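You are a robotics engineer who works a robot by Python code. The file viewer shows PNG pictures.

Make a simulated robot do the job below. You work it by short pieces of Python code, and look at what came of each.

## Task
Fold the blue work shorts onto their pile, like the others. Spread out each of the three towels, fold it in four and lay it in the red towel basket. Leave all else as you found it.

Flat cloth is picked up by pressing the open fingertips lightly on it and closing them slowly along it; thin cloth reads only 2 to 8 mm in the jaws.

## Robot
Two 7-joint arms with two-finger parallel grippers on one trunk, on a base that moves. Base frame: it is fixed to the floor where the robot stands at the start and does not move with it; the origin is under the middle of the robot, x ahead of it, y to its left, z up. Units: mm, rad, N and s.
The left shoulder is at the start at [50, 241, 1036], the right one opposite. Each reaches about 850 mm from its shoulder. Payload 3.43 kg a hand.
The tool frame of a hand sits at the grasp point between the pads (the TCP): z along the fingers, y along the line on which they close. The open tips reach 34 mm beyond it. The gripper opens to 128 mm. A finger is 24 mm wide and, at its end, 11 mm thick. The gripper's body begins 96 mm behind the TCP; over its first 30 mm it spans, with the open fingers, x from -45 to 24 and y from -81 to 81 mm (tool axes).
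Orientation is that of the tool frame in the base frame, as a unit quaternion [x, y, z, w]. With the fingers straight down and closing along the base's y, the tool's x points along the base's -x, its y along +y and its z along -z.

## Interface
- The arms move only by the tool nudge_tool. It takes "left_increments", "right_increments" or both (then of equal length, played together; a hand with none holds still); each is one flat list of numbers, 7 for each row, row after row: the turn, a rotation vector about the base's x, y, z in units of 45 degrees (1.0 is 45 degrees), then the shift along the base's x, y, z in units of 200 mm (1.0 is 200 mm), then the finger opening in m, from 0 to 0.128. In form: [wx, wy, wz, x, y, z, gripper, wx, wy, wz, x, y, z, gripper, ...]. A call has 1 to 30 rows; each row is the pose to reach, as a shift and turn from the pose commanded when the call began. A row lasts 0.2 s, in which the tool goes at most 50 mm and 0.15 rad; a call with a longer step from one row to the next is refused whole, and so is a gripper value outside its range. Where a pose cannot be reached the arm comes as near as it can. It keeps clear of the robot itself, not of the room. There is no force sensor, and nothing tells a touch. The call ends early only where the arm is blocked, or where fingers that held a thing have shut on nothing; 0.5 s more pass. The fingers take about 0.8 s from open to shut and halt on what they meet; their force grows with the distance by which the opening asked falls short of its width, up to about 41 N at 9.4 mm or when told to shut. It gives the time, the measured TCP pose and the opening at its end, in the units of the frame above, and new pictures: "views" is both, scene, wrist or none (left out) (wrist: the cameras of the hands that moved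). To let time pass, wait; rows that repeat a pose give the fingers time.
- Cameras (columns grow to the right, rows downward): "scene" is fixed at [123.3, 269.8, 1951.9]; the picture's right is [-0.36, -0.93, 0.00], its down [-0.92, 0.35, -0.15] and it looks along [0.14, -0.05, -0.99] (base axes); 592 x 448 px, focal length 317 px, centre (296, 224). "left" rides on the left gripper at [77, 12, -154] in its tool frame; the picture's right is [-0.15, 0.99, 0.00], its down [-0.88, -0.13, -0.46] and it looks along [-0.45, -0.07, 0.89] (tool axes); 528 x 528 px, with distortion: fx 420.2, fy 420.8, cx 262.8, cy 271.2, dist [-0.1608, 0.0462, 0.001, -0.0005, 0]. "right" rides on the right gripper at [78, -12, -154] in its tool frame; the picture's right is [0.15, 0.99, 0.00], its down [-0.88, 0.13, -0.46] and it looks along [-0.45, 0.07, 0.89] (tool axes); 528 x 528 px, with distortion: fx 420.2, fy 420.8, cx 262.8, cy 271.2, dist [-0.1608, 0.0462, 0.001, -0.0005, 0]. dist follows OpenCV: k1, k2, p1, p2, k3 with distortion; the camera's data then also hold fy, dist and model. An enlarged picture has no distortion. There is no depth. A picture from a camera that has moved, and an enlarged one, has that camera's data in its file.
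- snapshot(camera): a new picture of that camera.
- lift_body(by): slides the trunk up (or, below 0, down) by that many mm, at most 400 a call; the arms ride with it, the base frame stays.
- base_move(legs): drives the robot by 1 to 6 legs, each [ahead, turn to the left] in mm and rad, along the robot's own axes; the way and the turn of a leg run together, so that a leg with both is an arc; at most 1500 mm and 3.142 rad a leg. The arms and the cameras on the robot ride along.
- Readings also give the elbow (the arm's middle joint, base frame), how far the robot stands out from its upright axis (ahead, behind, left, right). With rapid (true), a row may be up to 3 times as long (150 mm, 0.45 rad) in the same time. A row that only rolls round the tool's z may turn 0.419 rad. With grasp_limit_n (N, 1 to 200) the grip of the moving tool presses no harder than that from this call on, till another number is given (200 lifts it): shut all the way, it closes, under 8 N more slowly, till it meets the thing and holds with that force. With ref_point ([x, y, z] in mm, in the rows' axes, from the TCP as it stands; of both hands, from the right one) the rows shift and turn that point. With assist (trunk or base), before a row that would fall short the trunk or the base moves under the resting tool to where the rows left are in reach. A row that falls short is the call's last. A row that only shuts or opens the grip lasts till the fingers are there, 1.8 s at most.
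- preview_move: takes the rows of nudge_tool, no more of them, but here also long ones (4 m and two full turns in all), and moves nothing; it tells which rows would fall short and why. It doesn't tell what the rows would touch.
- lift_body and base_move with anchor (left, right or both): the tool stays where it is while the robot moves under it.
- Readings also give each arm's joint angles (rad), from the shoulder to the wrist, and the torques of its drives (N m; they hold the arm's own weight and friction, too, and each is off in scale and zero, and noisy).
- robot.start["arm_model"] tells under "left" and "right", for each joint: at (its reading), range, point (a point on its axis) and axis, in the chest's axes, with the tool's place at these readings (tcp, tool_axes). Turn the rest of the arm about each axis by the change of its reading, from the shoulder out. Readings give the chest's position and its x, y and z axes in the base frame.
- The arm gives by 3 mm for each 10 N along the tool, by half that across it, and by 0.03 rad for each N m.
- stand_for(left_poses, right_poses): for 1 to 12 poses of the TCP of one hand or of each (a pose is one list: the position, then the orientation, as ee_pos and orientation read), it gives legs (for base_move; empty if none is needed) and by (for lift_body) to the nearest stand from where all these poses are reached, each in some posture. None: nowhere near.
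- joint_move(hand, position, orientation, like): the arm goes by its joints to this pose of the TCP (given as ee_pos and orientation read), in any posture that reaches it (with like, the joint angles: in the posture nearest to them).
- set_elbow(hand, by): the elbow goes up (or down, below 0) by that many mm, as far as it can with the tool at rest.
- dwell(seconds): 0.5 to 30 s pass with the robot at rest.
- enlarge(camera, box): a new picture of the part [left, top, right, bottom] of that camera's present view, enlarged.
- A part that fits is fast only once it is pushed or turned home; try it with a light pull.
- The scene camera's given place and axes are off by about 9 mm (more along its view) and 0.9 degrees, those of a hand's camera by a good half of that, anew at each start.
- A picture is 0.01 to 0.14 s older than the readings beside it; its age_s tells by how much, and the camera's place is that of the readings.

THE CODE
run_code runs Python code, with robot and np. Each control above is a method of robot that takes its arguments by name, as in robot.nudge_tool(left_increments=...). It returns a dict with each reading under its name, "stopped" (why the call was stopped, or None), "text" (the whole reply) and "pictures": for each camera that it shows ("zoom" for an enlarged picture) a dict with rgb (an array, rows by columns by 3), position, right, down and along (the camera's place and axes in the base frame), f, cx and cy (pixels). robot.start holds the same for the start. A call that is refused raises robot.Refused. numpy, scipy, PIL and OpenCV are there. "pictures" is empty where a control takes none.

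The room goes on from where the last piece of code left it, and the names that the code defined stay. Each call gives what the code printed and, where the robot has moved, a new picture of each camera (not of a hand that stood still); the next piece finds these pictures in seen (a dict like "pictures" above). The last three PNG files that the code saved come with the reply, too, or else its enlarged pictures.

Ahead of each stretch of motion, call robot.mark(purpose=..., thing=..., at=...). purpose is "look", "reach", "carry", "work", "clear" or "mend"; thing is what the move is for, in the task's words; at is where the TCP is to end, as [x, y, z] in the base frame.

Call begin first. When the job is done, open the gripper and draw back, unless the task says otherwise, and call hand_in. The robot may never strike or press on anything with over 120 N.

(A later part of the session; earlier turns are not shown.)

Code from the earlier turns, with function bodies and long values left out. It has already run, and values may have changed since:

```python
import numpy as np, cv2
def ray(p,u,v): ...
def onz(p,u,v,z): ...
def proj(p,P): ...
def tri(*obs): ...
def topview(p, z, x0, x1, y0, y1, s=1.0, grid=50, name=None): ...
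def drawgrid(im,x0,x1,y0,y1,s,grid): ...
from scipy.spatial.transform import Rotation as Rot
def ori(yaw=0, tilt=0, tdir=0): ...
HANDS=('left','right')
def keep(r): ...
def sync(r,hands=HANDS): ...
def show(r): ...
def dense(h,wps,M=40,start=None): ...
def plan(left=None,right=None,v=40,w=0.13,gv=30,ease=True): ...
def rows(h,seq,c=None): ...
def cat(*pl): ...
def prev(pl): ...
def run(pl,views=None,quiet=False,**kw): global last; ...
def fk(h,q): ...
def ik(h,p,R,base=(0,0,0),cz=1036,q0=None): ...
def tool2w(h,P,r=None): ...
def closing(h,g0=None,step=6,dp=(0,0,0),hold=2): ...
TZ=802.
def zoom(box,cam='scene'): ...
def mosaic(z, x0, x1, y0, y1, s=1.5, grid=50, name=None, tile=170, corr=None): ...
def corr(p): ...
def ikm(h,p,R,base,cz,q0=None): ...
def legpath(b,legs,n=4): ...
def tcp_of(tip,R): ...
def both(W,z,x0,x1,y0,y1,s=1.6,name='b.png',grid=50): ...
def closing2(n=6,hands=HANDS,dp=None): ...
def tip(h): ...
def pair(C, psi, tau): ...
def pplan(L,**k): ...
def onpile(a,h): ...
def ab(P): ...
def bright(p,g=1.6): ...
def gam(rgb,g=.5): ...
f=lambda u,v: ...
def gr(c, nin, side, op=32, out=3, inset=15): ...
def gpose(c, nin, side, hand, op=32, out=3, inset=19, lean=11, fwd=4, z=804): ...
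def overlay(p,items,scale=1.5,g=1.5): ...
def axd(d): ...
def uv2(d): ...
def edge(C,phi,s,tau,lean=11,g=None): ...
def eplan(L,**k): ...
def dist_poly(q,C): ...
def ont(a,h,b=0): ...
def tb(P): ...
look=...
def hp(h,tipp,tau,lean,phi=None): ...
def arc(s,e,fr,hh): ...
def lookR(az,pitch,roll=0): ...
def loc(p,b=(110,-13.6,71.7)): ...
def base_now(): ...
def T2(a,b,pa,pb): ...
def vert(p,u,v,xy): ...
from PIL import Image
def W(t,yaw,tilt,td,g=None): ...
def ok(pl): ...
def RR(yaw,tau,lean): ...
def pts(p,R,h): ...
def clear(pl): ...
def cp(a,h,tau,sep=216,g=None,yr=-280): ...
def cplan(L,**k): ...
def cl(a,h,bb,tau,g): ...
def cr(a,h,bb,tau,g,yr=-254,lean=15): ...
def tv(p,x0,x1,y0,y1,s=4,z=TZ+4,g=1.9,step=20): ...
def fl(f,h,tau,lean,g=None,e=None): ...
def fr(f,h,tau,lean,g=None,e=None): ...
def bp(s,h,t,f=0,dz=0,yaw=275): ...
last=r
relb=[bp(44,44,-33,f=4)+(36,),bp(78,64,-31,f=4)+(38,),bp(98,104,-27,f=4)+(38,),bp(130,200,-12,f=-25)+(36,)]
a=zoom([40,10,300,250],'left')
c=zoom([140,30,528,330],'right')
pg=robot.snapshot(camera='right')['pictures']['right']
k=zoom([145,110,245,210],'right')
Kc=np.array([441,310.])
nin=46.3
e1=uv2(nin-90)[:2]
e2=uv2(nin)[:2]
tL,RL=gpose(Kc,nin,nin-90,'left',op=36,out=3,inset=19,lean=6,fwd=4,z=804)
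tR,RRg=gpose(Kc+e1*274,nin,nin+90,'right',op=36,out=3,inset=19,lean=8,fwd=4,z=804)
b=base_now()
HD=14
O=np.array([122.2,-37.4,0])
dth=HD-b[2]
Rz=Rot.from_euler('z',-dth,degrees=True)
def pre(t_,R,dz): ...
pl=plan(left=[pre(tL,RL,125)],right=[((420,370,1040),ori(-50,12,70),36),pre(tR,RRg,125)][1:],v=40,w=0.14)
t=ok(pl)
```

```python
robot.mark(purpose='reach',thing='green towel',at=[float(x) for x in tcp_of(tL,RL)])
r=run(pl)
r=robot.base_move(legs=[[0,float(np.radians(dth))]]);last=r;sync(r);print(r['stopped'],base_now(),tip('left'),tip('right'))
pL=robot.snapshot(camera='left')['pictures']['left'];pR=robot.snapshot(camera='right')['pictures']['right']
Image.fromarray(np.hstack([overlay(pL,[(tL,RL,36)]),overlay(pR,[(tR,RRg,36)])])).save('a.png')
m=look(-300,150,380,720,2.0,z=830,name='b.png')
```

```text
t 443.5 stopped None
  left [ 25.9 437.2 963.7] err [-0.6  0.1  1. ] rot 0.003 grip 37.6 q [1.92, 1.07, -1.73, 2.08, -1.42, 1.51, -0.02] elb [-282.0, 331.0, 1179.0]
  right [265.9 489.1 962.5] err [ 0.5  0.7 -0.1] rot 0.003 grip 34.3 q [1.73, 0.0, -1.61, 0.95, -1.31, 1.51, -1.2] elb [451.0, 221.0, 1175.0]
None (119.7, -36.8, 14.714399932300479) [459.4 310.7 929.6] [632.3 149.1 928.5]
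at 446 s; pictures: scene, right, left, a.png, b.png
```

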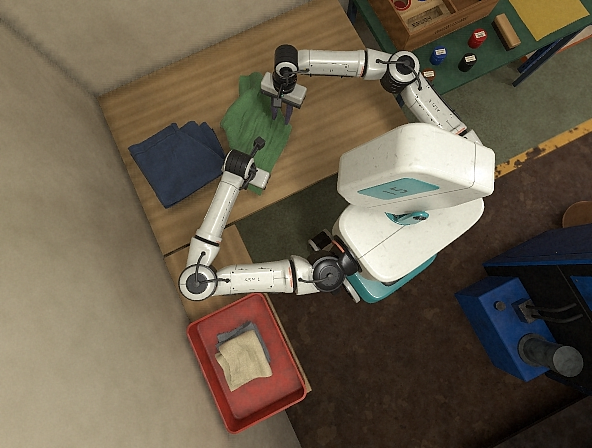

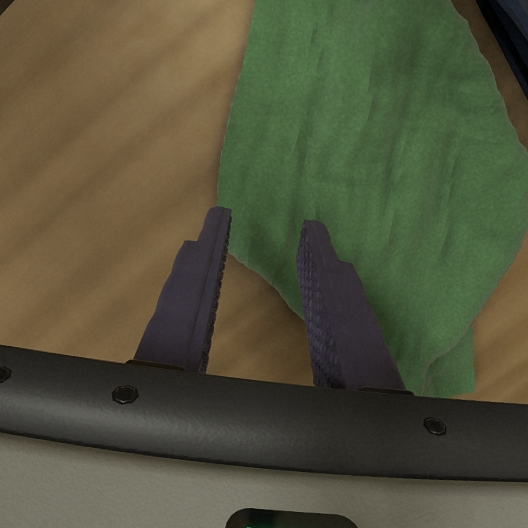

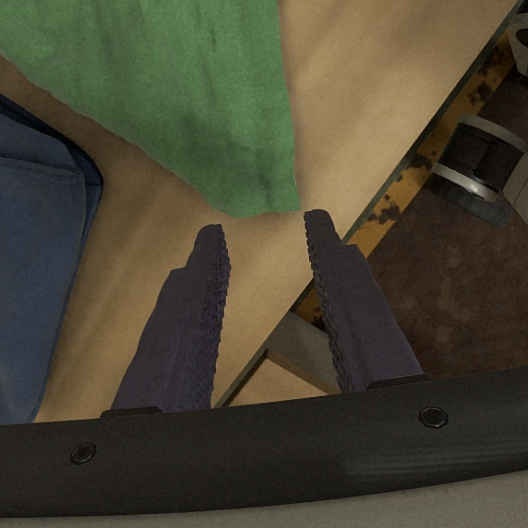

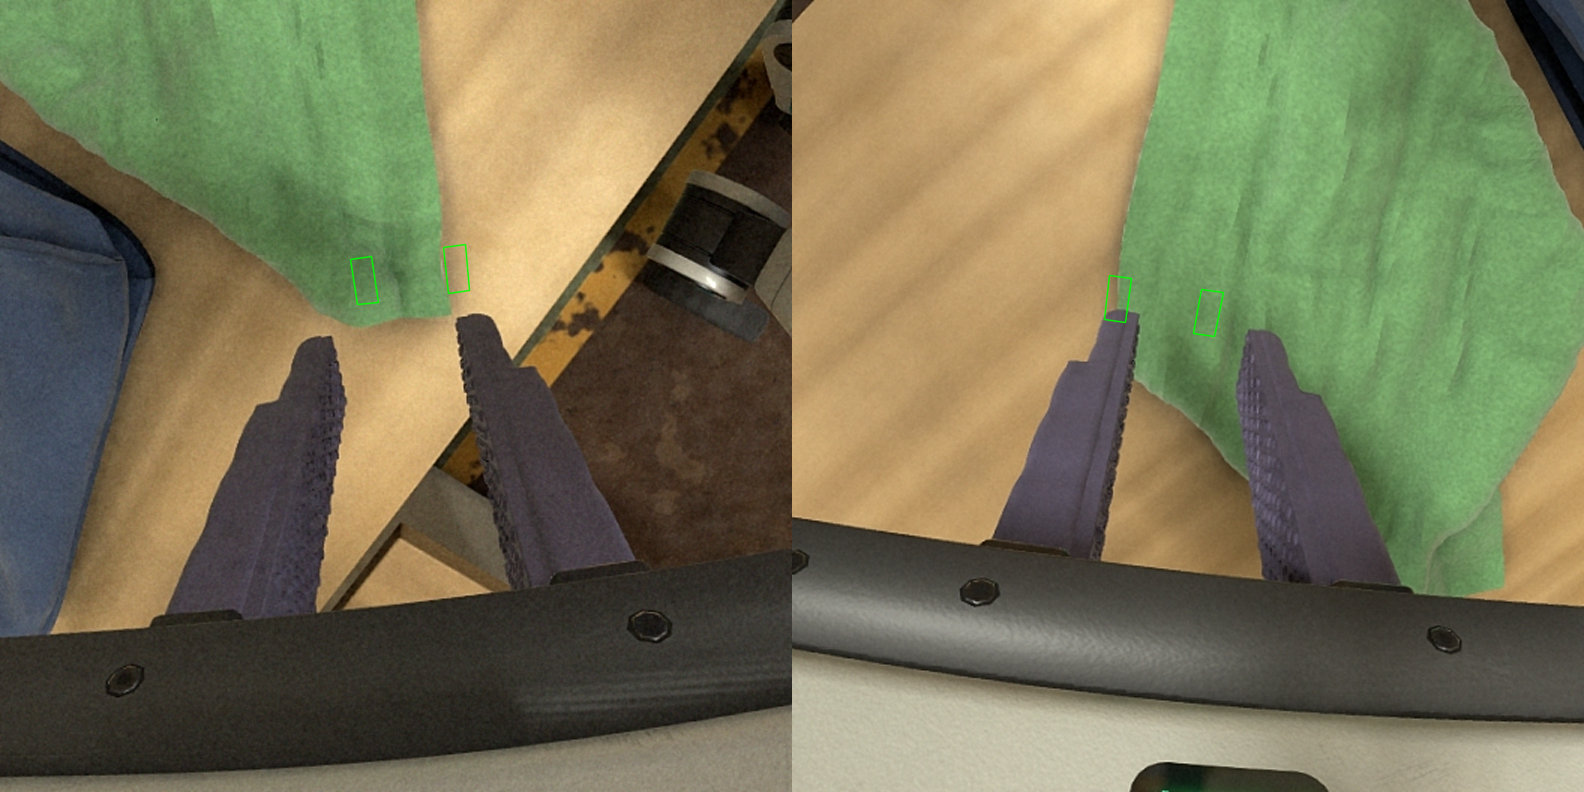

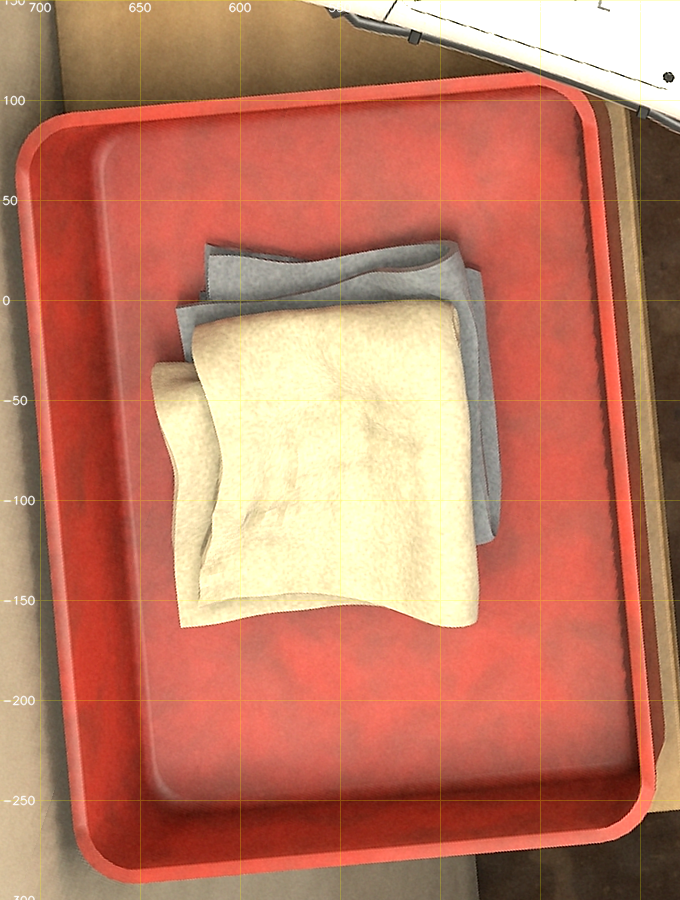

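```python
E1=np.r_[e1,0];E2=np.r_[e2,0]
tL2=tL-1.5*E2-1*E1+[0,0,0.3];tR2=tR-8.5*E2+8*E1+[0,0,0.3]
pl=plan(left=[(tcp_of(tL2+[0,0,28],RL),RL,37),(tcp_of(tL2,RL),RL,37)],right=[(tcp_of(tR2+[0,0,28],RRg),RRg,37),(tcp_of(tR2,RRg),RRg,37)],v=22)
print(ok(pl))
r=run(pl,views='wrist')
Image.fromarray(np.hstack([bright(r['pictures']['left'],1.7),bright(r['pictures']['right'],1.7)])).save('a.png')
```

```text
every row is in reach
t 448.4 stopped None
  left [459.3 307.8 838. ] err [ 0.2 -0.3 -0. ] rot 0.003 grip 37.6 q [1.68, 1.05, -1.89, 2.08, -1.7, 1.25, 0.03] elb [207.0, 503.0, 1138.0]
  right [637.9 128.  838.5] err [ 0.5 -0.   0.6] rot 0.003 grip 37.3 q [1.54, 0.07, -1.71, 1.03, -1.42, 1.31, -1.18] elb [530.0, -179.0, 1112.0]
at 448 s; pictures: scene, right, left, a.png
```

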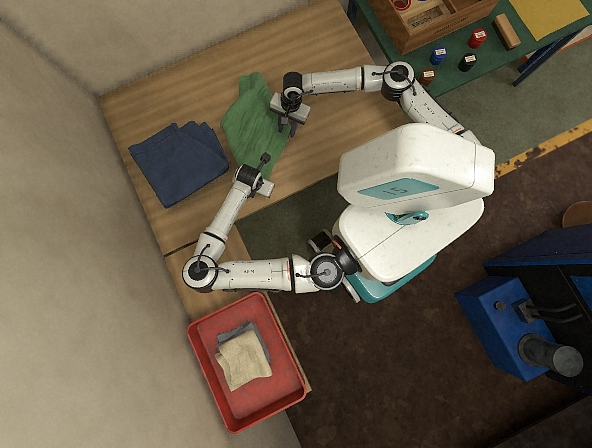

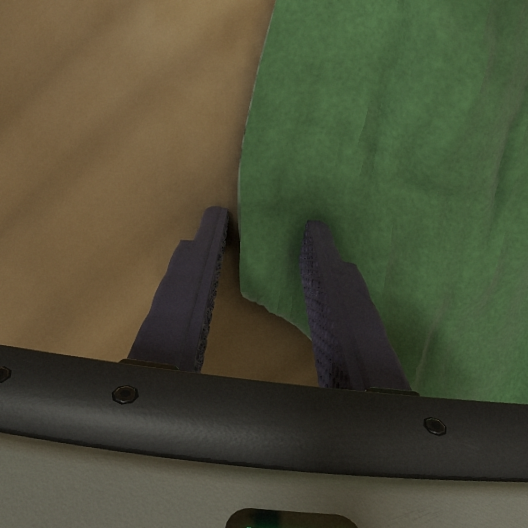

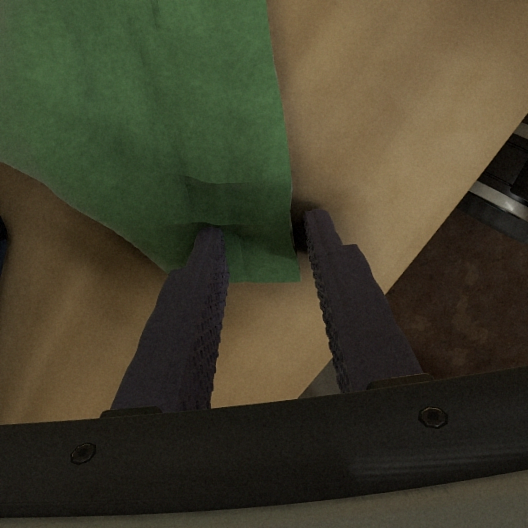

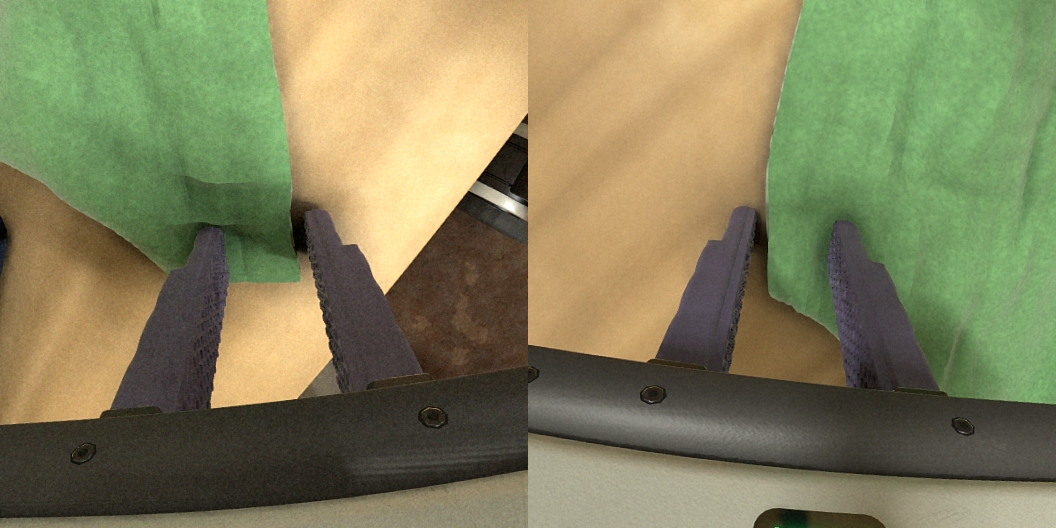

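```python
r=run(closing2(3,dp={'left':[0,0,-.5],'right':[0,0,-.5]}),views='wrist')
```

```text
t 451.0 stopped None
  left [458.9 307.4 838.7] err [-0.2 -0.7  1.2] rot 0.006 grip 3.0 q [1.68, 1.05, -1.88, 2.08, -1.71, 1.25, 0.03] elb [206.0, 503.0, 1138.0]
  right [637.8 128.2 838.9] err [0.4 0.2 1.5] rot 0.003 grip 4.3 q [1.54, 0.07, -1.71, 1.03, -1.42, 1.31, -1.19] elb [529.0, -179.0, 1112.0]
at 451 s; pictures: scene, right, left
```

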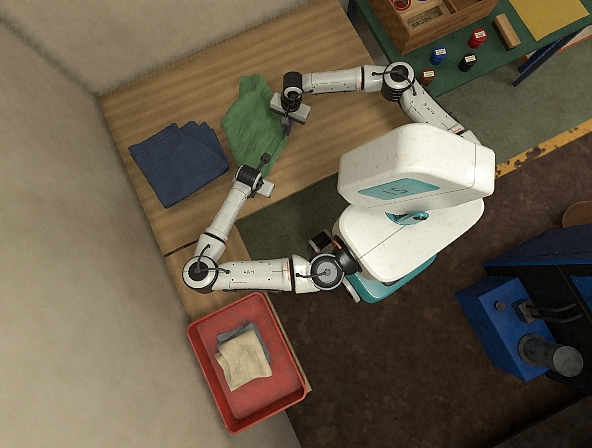

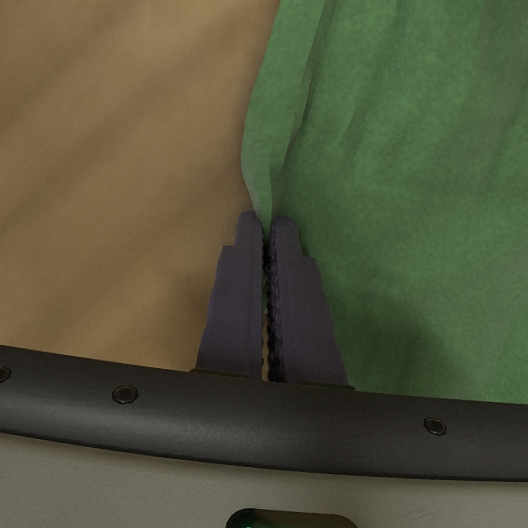

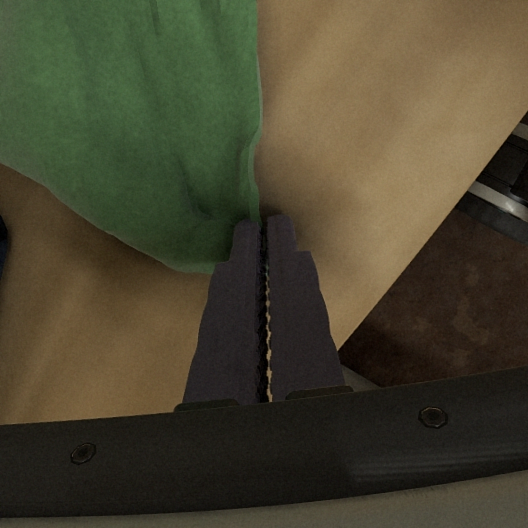

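```python
sep=np.linalg.norm(tip('left')-tip('right'));C0=(tip('left')+tip('right'))/2;print(sep,C0)
L=[((C0[0]+12,C0[1]+4,TZ+90),45,sep-3,6,7),((600,170,TZ+230),36,sep-5,16,8),((650,30,TZ+345),20,sep-5,28,8),((668,-95,TZ+385),10,sep-5,32,8)]
pl=eplan(L,v=32);t=ok(pl);print(t,len(pl['left']),min(clear(pl)))
if 'every row' in t:
    robot.mark(purpose='work',thing='green towel',at=[float(x) for x in pl['left'][-1][0]])
    r=run(pl,views='both')
    zs=zoom([260,0,420,140]);Image.fromarray(cv2.resize(bright(zs,1.5),None,fx=1.6,fy=1.6,interpolation=cv2.INTER_CUBIC)).save('a.png')
    Image.fromarray(np.hstack([bright(r['pictures']['left'],1.9),bright(r['pictures']['right'],1.9)])).save('b.png')
```

```text
245.09997960016236 [549.5 220.2 803.8]
every row is in reach 20 87
t 455.5 stopped None
  left [ 628.4   24.6 1215.4] err [-0.4 -0.2 -0.2] rot 0.002 grip 2.6 q [2.21, 0.07, -1.47, 1.25, -1.45, 1.53, -0.45] elb [347.0, 273.0, 1312.0]
  right [ 671.9 -221.2 1215. ] err [-0.2 -0.2 -0.6] rot 0.003 grip 4.0 q [2.24, 1.06, -1.46, 1.69, -1.42, 1.7, -0.85] elb [423.0, -475.0, 1232.0]
at 456 s; pictures: scene, right, left, a.png, b.png
```

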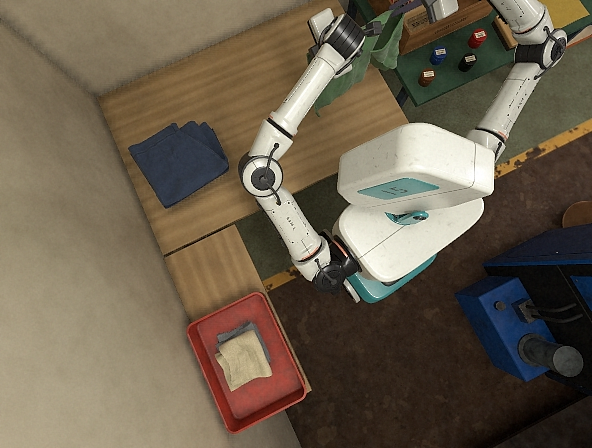

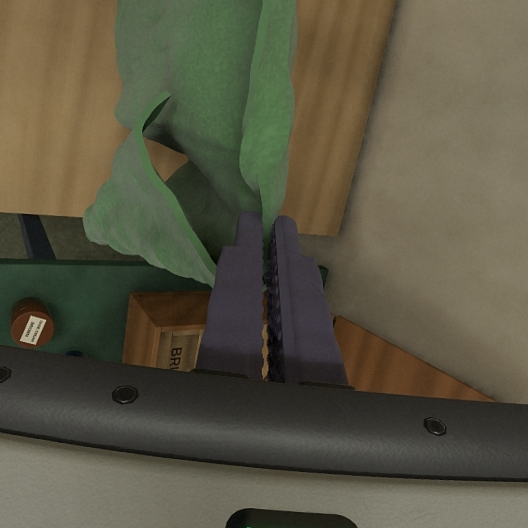

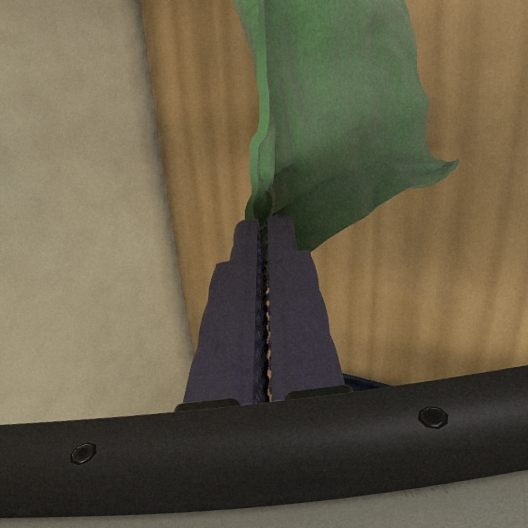

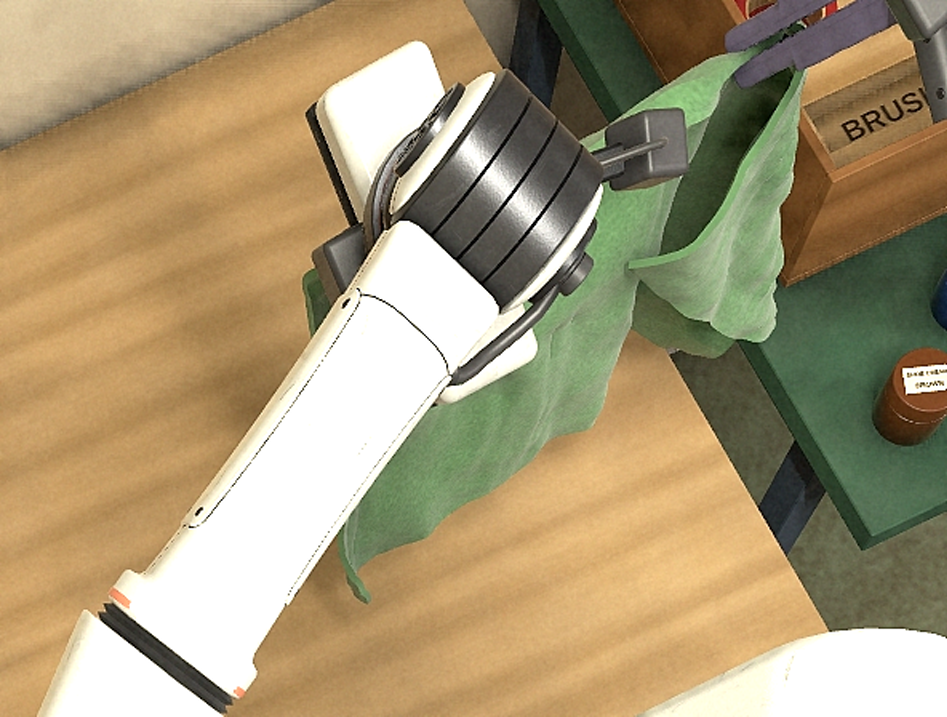

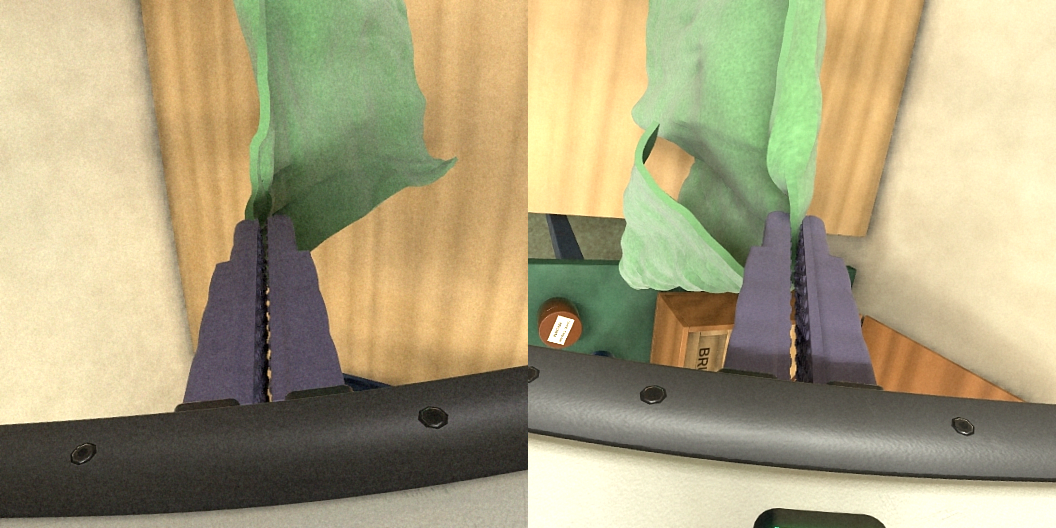

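```python
zs=zoom([345,0,420,90]);Image.fromarray(cv2.resize(bright(zs,1.6),None,fx=1.6,fy=1.6,interpolation=cv2.INTER_CUBIC)).save('a.png')
zr=zoom([70,80,290,300],'right');Image.fromarray(cv2.resize(bright(zr,2.0),None,fx=1.6,fy=1.6,interpolation=cv2.INTER_CUBIC)).save('b.png')
print(tip('left'),tip('right'))
```

```text
[ 647.2   23.2 1187. ] [ 688.8 -213.2 1187. ]
at 459 s; pictures: a.png, b.png
```

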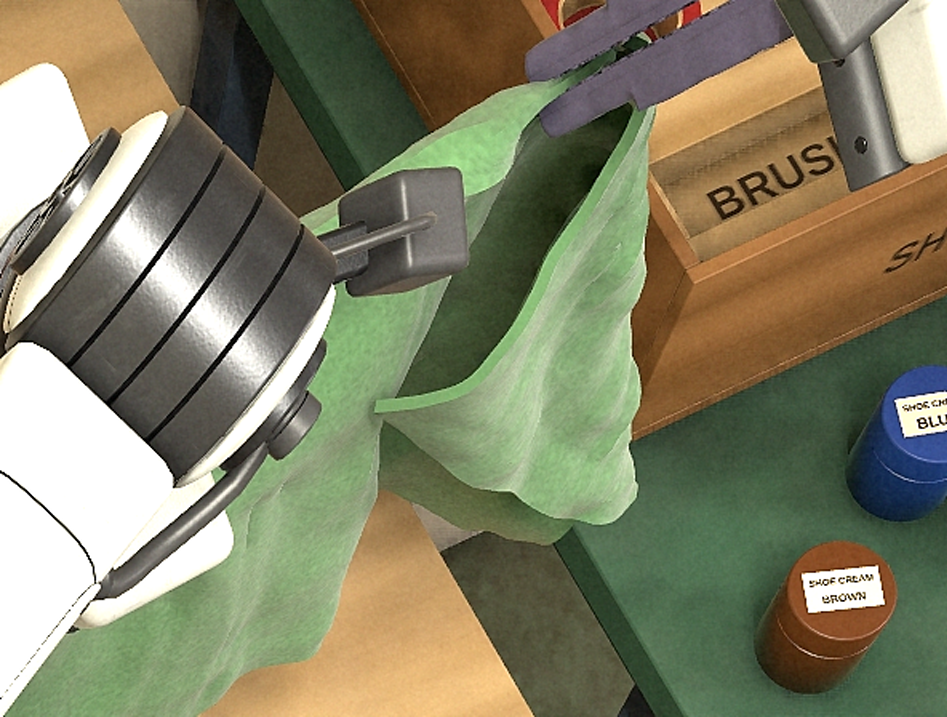

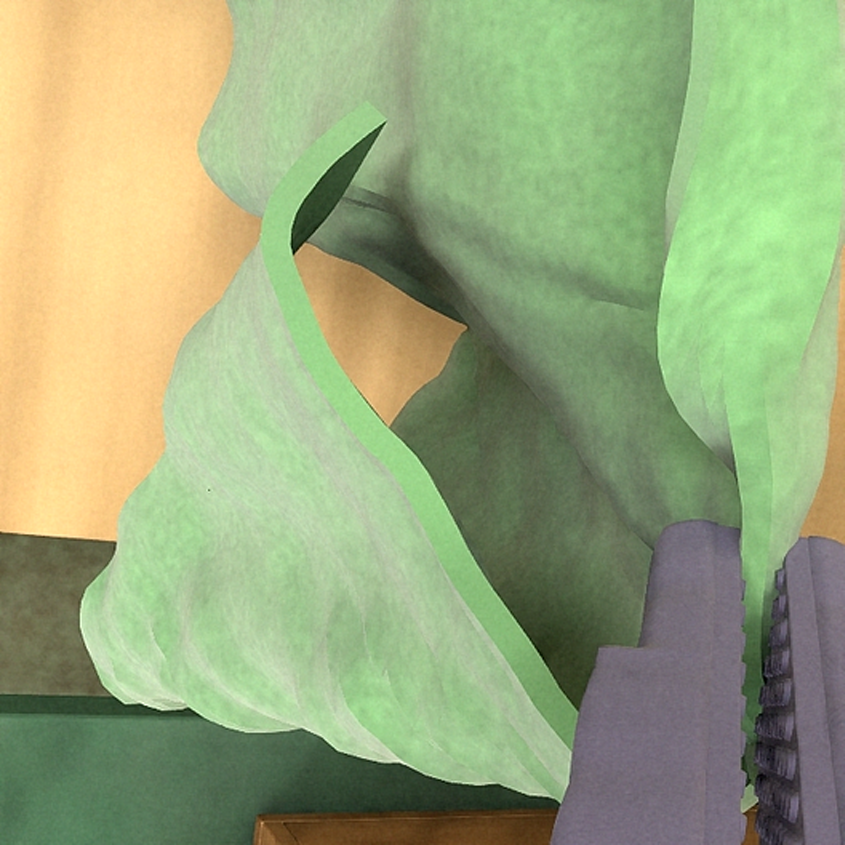

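```python
cs=corr(zs)
for n,(a,b_),(c,e) in [('S',(377,407),(378,112)),('bend',(470,385),(276,240)),('lobe',(612,524),(82,610)),('top',(640,115),(570,735)),('sheet lobe',(316,655),(200,150))]:
    X,res=tri((cs,a/1.6,b_/1.6),(zr,c/1.6,e/1.6));print(n,X.round(0),res,np.linalg.norm(X-tip('right')).round(0))
o,dd=ray(cs,550/1.6,543/1.6);print([(o+dd*(z-o[2])/dd[2]).round(0).tolist() for z in (950,900,850,820)])
pL=robot.snapshot(camera='left')['pictures']['left'];zs2=corr(zoom([290,70,350,130]))
Image.fromarray(np.hstack([bright(pL,1.9)[:448],bright(zs2,1.6)])).save('a.png')
```

```text
S [ 660. -159. 1085.] [0.8, 0.8] 119.0
bend [ 642. -184. 1107.] [0.4, 0.4] 97.0
lobe [ 655. -289.  959.] [7.7, 7.7] 243.0
top [ 660. -229. 1194.] [1.3, 1.3] 34.0
sheet lobe [ 672. -171.  910.] [7.3, 7.3] 281.0
[[656.0, -271.0, 950.0], [682.0, -298.0, 900.0], [709.0, -325.0, 850.0], [725.0, -341.0, 820.0]]
at 462 s; pictures: a.png
```

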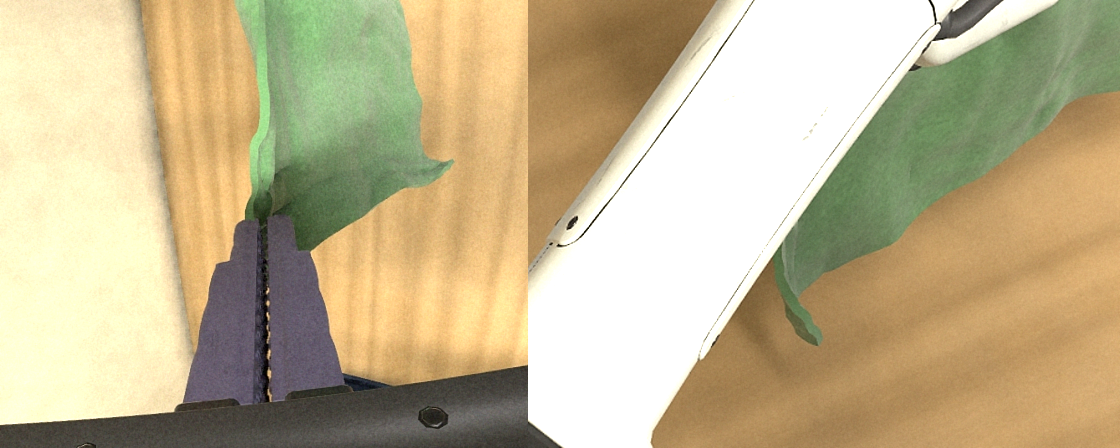

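```python
PH=10
def two(l,r_):
    a=hp('left',l[0],l[1],l[2],PH);c=hp('right',r_[0],r_[1],r_[2],PH)
    return (a[0],a[1],l[3] if len(l)>3 else None),(c[0],c[1],r_[3] if len(r_)>3 else None)
def tplan(L,**k):
    Q=[two(*x) for x in L];print([round(float(np.linalg.norm(np.array(x[0][0])-x[1][0]))) for x in L]);return plan(left=[q[0] for q in Q],right=[q[1] for q in Q],**k)
L=[(((650,38,1235),40,-2),((685,-178,1145),28,30)),(((655,62,1268),44,-10),((680,-100,1095),22,52))]
pl=tplan(L,v=25,w=0.1);t=ok(pl);print(t,len(pl['left']),clear(pl))
if 'every row' in t and min(clear(pl))>45:
    r=run(pl,views='both')
    zs=zoom([280,0,420,130]);Image.fromarray(cv2.resize(bright(zs,1.5),None,fx=1.6,fy=1.6,interpolation=cv2.INTER_CUBIC)).save('a.png')
    Image.fromarray(np.hstack([bright(r['pictures']['left'],1.9),bright(r['pictures']['right'],1.9)])).save('b.png')
```

```text
[237, 238]
every row is in reach 9 [95, 102, 109, 116, 124, 132, 139, 147, 151]
t 464.9 stopped None
  left [ 633.4   51.9 1291.9] err [ 0.3 -0.2 -0.2] rot 0.005 grip 2.6 q [2.4, -0.09, -1.57, 1.04, -1.57, 1.7, -0.5] elb [320.0, 214.0, 1352.0]
  right [ 677.  -128.3 1114.4] err [ 0.1 -0.6 -0. ] rot 0.010 grip 4.0 q [1.77, 1.19, -1.45, 1.64, -0.82, 1.14, -1.25] elb [427.0, -495.0, 1156.0]
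at 465 s; pictures: scene, right, left, a.png, b.png
```

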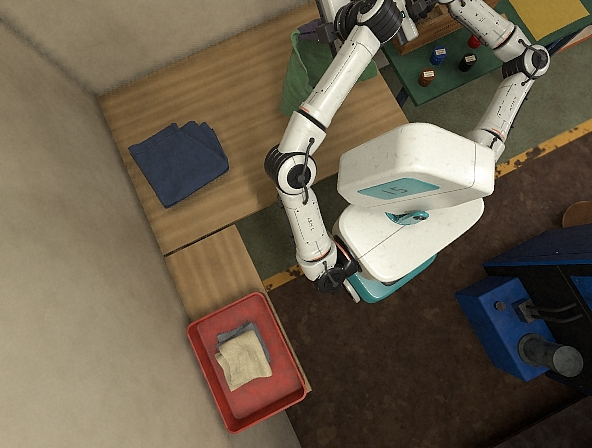

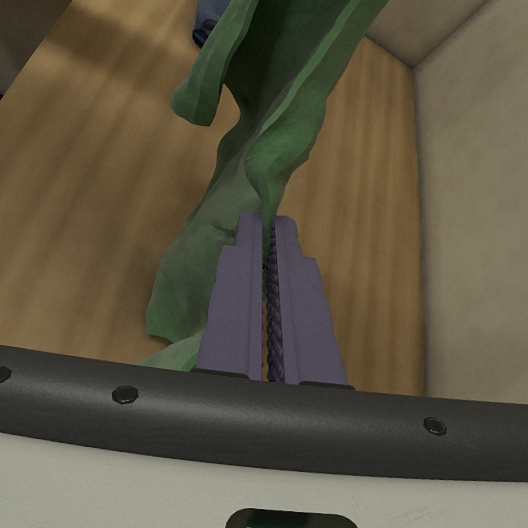

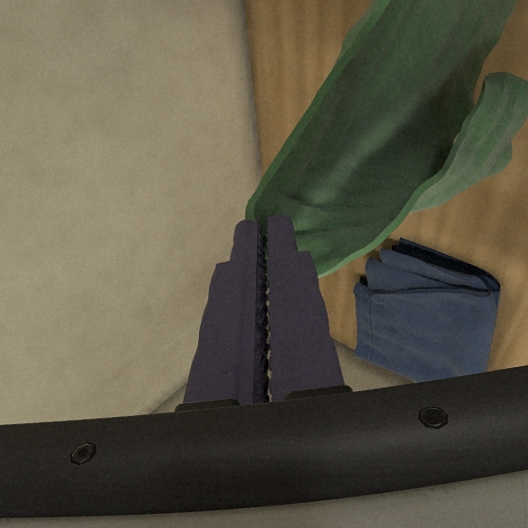

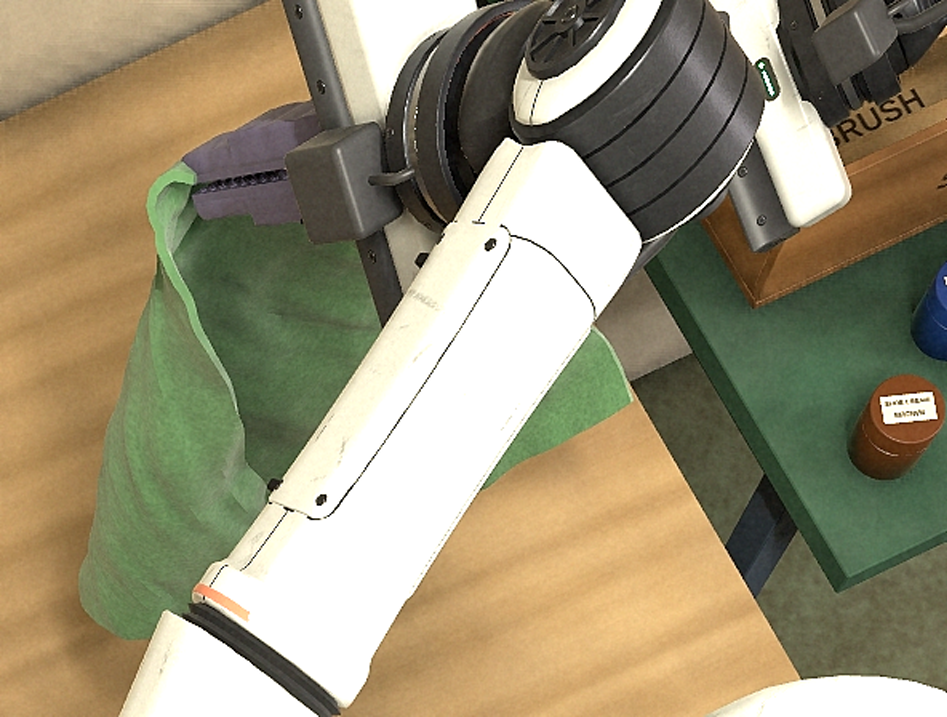

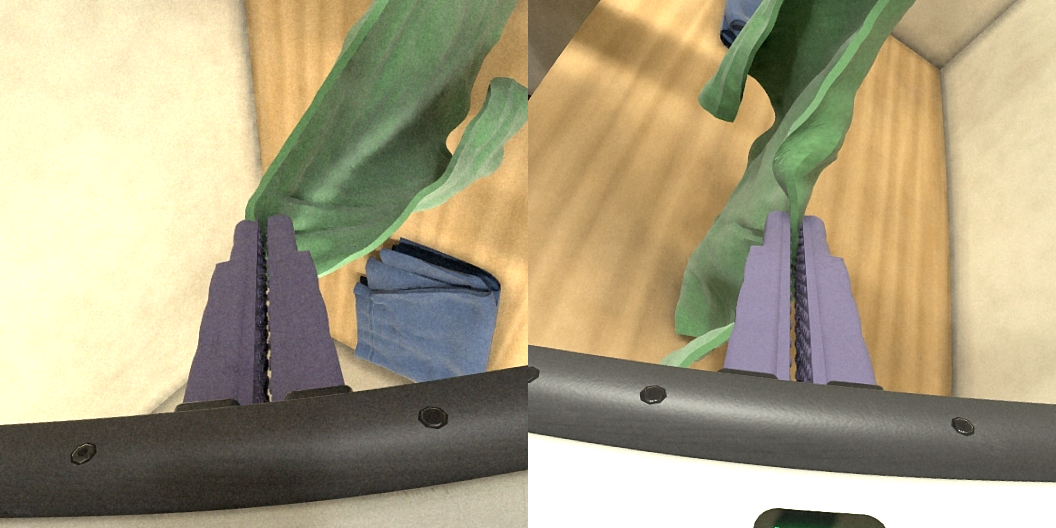

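```python
zs=zoom([335,30,395,100]);cs=corr(zs)
zr=zoom([110,190,270,380],'right');Image.fromarray(np.hstack([bright(zs,1.7),bright(zr,2.0)[:448]])).save('a.png');Image.fromarray(bright(zr,2.0)).save('b.png')
ps=corr(robot.snapshot(camera='scene')['pictures']['scene']);pR=robot.snapshot(camera='right')['pictures']['right']
for n,p,u,v in (('S scene',ps,378,72),('T',pR,147,335),('S edge',pR,138,364),('Q',pR,175,105)):
    o,dd=ray(p,u,v);print(n,[(o+dd*(z-o[2])/dd[2]).round(0).tolist() for z in (1050,1000,950,900,850,810)])
```

```text
S scene [[607.0, -171.0, 1050.0], [633.0, -196.0, 1000.0], [660.0, -220.0, 950.0], [687.0, -245.0, 900.0], [714.0, -269.0, 850.0], [735.0, -289.0, 810.0]]
T [[652.0, -153.0, 1050.0], [660.0, -138.0, 1000.0], [668.0, -124.0, 950.0], [675.0, -109.0, 900.0], [683.0, -94.0, 850.0], [689.0, -83.0, 810.0]]
S edge [[653.0, -168.0, 1050.0], [661.0, -157.0, 1000.0], [669.0, -146.0, 950.0], [677.0, -135.0, 900.0], [685.0, -124.0, 850.0], [691.0, -115.0, 810.0]]
Q [[613.0, -8.0, 1050.0], [611.0, 42.0, 1000.0], [609.0, 92.0, 950.0], [607.0, 142.0, 900.0], [605.0, 193.0, 850.0], [604.0, 233.0, 810.0]]
at 468 s; pictures: a.png, b.png
```

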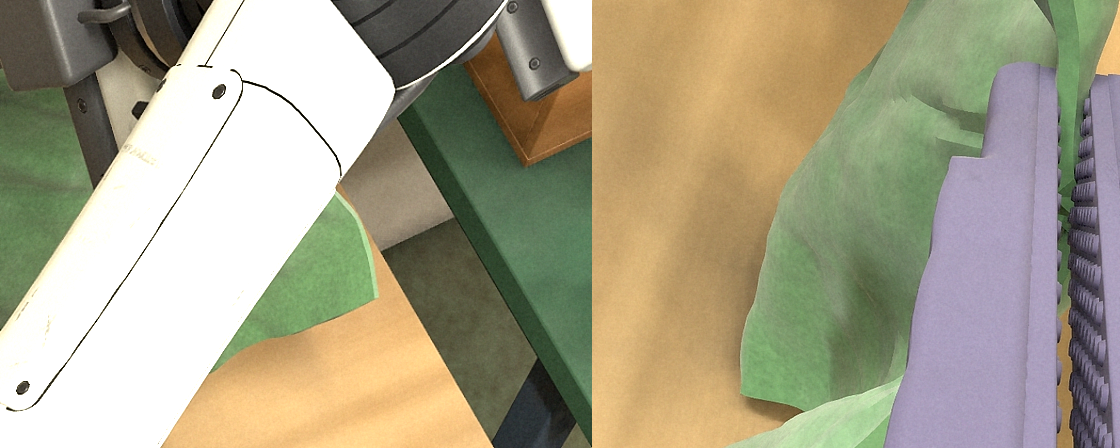

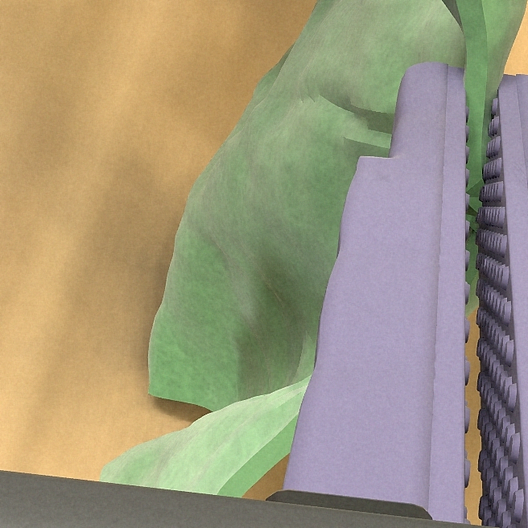

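```python
L=[(((720,48,1275),50,-6),((748,-138,1135),32,48)),
   (((785,42,1245),54,2),((818,-165,1140),42,44)),
   (((755,58,1180),48,5),((792,-162,1102),42,40)),
   (((615,76,1072),38,8),((655,-155,1037),36,34)),
   (((520,118,995),28,8),((561,-116,980),26,26)),
   (((480,208,905),24,8),((522,-28,900),24,16)),
   (((470,268,826),24,8),((512,32,826),24,10))]
pl=tplan(L,v=30,w=0.1);t=ok(pl);print(t,len(pl['left']),clear(pl))
if 'every row' in t and min(clear(pl))>45:
    robot.mark(purpose='work',thing='green towel',at=[float(x) for x in pl['left'][-1][0]])
    r=run(pl,views='both')
    m=look(420,900,-260,400,1.5)
```

```text
[234, 234, 236, 237, 238, 240, 240]
every row is in reach 27 [149, 146, 146, 155, 163, 169, 170, 174, 175, 175, 174, 174, 173, 173, 170, 165, 158, 151, 144, 137, 131, 124, 117, 111, 106, 100, 97]
t 473.7 stopped None
  left [455.4 270.  856.8] err [-0.3 -0.3  0. ] rot 0.004 grip 2.6 q [1.76, 1.16, -2.01, 2.37, -2.07, 1.04, -0.34] elb [172.0, 512.0, 1143.0]
  right [499.4  24.  856.5] err [-0.2  0.2 -0.1] rot 0.004 grip 4.0 q [1.57, 0.46, -1.79, 2.26, -2.17, 1.38, 0.37] elb [537.0, -301.0, 1122.0]
at 474 s; pictures: scene, right, left, a.png
```

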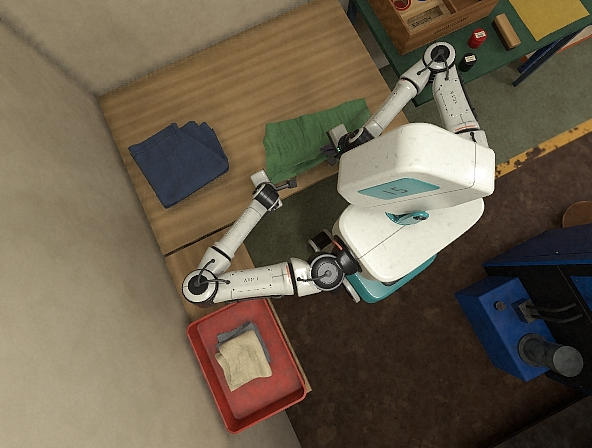

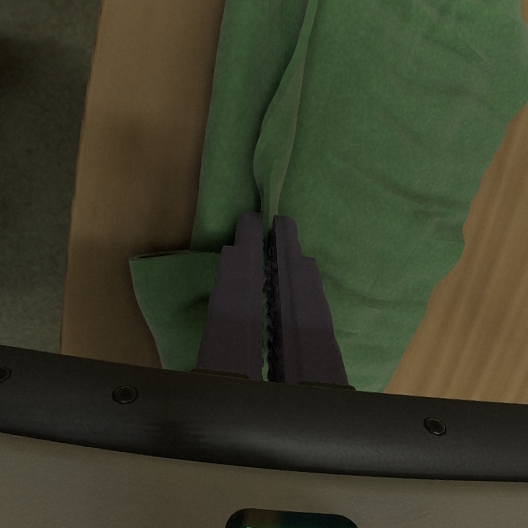

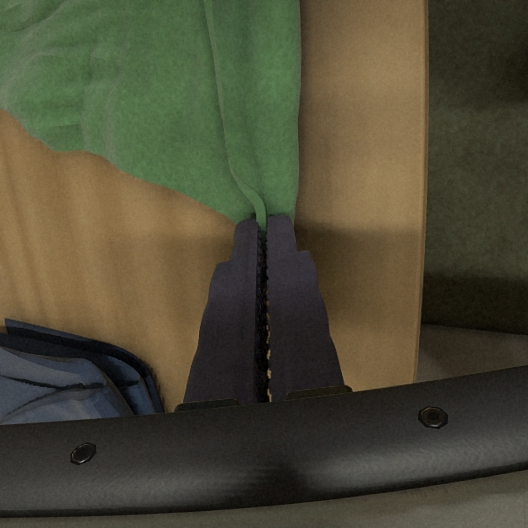

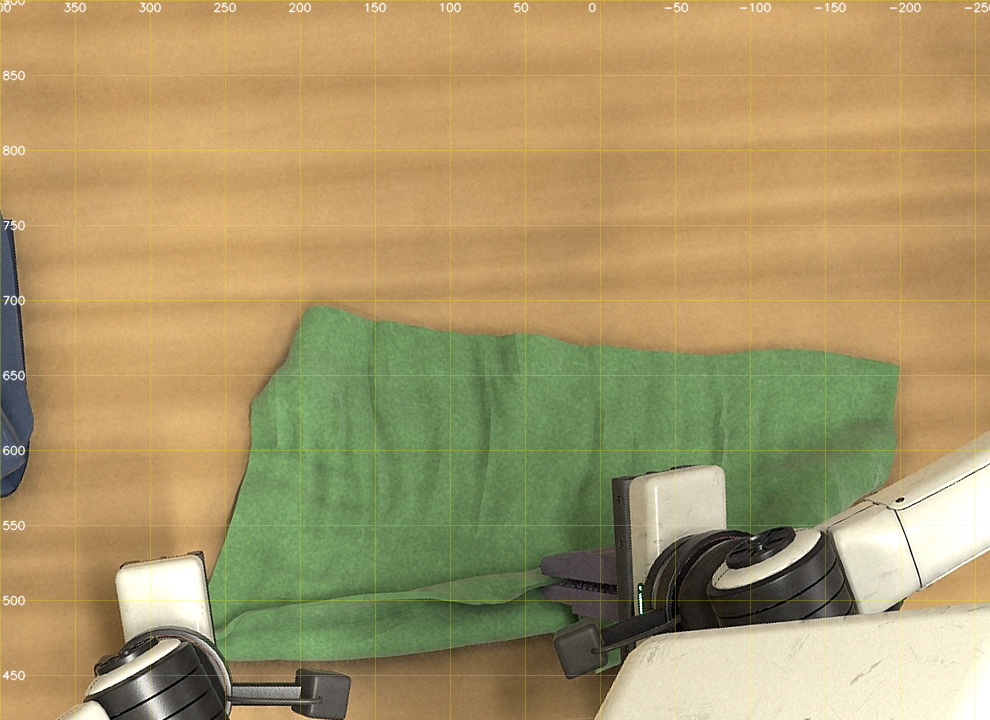

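```python
zr=zoom([100,200,280,380],'right');Image.fromarray(cv2.resize(bright(zr,2.6),None,fx=1.6,fy=1.6,interpolation=cv2.INTER_CUBIC)).save('b.png')
pR=robot.snapshot(camera='right')['pictures']['right']
print(onz(pR,131,260,806),onz(pR,131,260,825),onz(pR,162,365,806),onz(pR,195,252,806))
zs=zoom([315,90,400,175]);Image.fromarray(cv2.resize(bright(zs,1.8),None,fx=1.6,fy=1.6,interpolation=cv2.INTER_CUBIC)).save('a.png')
```

```text
[456.9   4.5 806. ] [452.8   9.8 825. ] [485.8 -50.5 806. ] [487.2  14.3 806. ]
at 474 s; pictures: b.png, a.png
```

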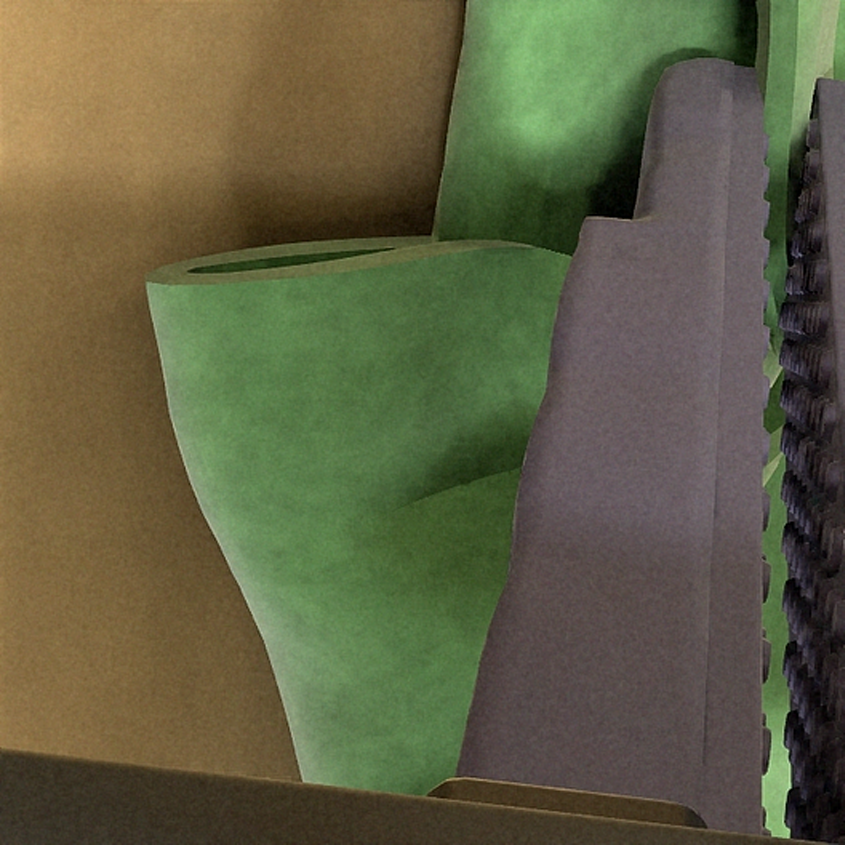

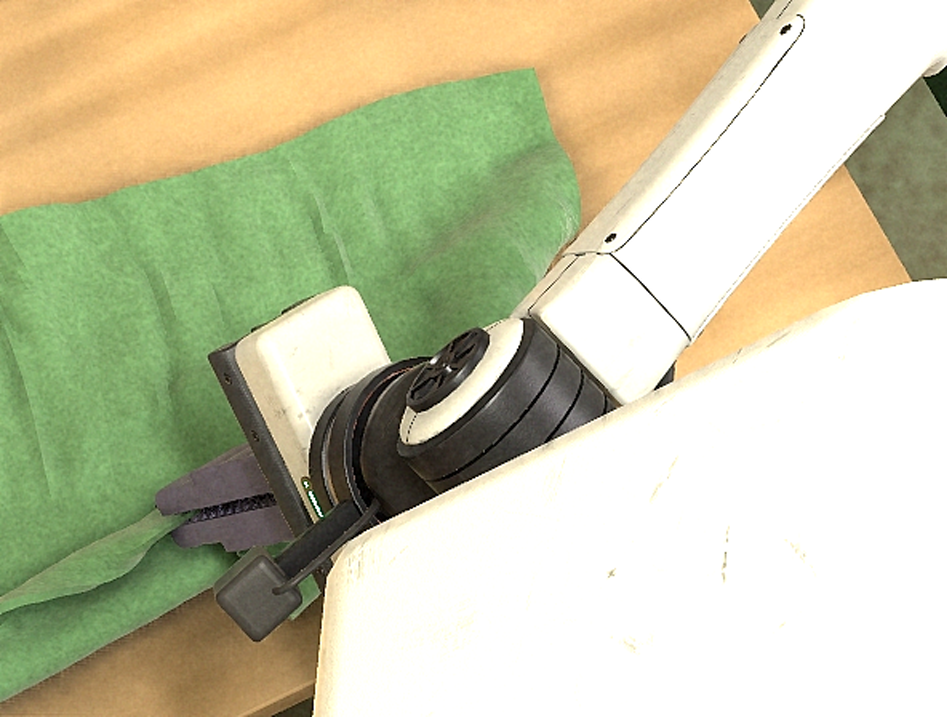

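```python
def far(h,c,nin,op=37,out=3,inset=19,lean=6,tau=-4,z=804):
    xy=gr(c,nin,nin+90 if h=='left' else nin-90,op,out,inset);t_=np.array([xy[0],xy[1],z]);return t_,hp(h,t_,tau,lean,nin-180)[1]
tL,RL=far('left',(696,186),168);tR,RRg=far('right',(657,-198),172)
print(tL,tR,ikm('left',tcp_of(tL,RL),RL,base_now(),1126))
a,c=two(((470,268,827),24,8,24),((512,32,827),24,10,26))
a2,c2=two(((475,268,870),22,8,34),((514,28,872),22,10,34))
a3,c3=two(((590,215,890),8,7,37),((580,-80,892),8,8,37))
pl=plan(left=[a,a2,a3,(tcp_of(tL+[0,0,55],RL),RL,37)],right=[c,c2,c3,(tcp_of(tR+[0,0,55],RRg),RRg,37)],v=34,gv=13);t=ok(pl);print(t,len(pl['left']),min(clear(pl)))
if 'every row' in t:
    robot.mark(purpose='mend',thing='green towel',at=[float(x) for x in tcp_of(tL,RL)])
    r=run(pl,views='both')
    pL=r['pictures']['left'];pR=r['pictures']['right']
    Image.fromarray(np.hstack([overlay(pL,[(tL,RL,37)],g=1.9),overlay(pR,[(tR,RRg,37)],g=1.9)])).save('b.png')
    m=look(420,800,-260,330,1.6)
```

```text
[676.9 170.6 804. ] [ 644.3 -177.   804. ] (array([ 1.5, -0. , -1.6,  0.6, -1.5,  1.5, -1.5]), 0.006543406514603278)
every row is in reach 13 97
t 477.2 stopped None
  left [680.  172.8 892.6] err [ 0.1 -0.8 -0.1] rot 0.006 grip 35.6 q [1.64, 0.0, -1.77, 0.59, -1.25, 1.57, -1.47] elb [411.0, 269.0, 1140.0]
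  right [ 645.8 -181.7  892.5] err [-0.3 -0.8 -0.2] rot 0.006 grip 36.0 q [1.66, 0.98, -1.68, 1.71, -1.42, 1.46, -0.45] elb [475.0, -447.0, 1138.0]
at 477 s; pictures: scene, right, left, b.png, a.png
```

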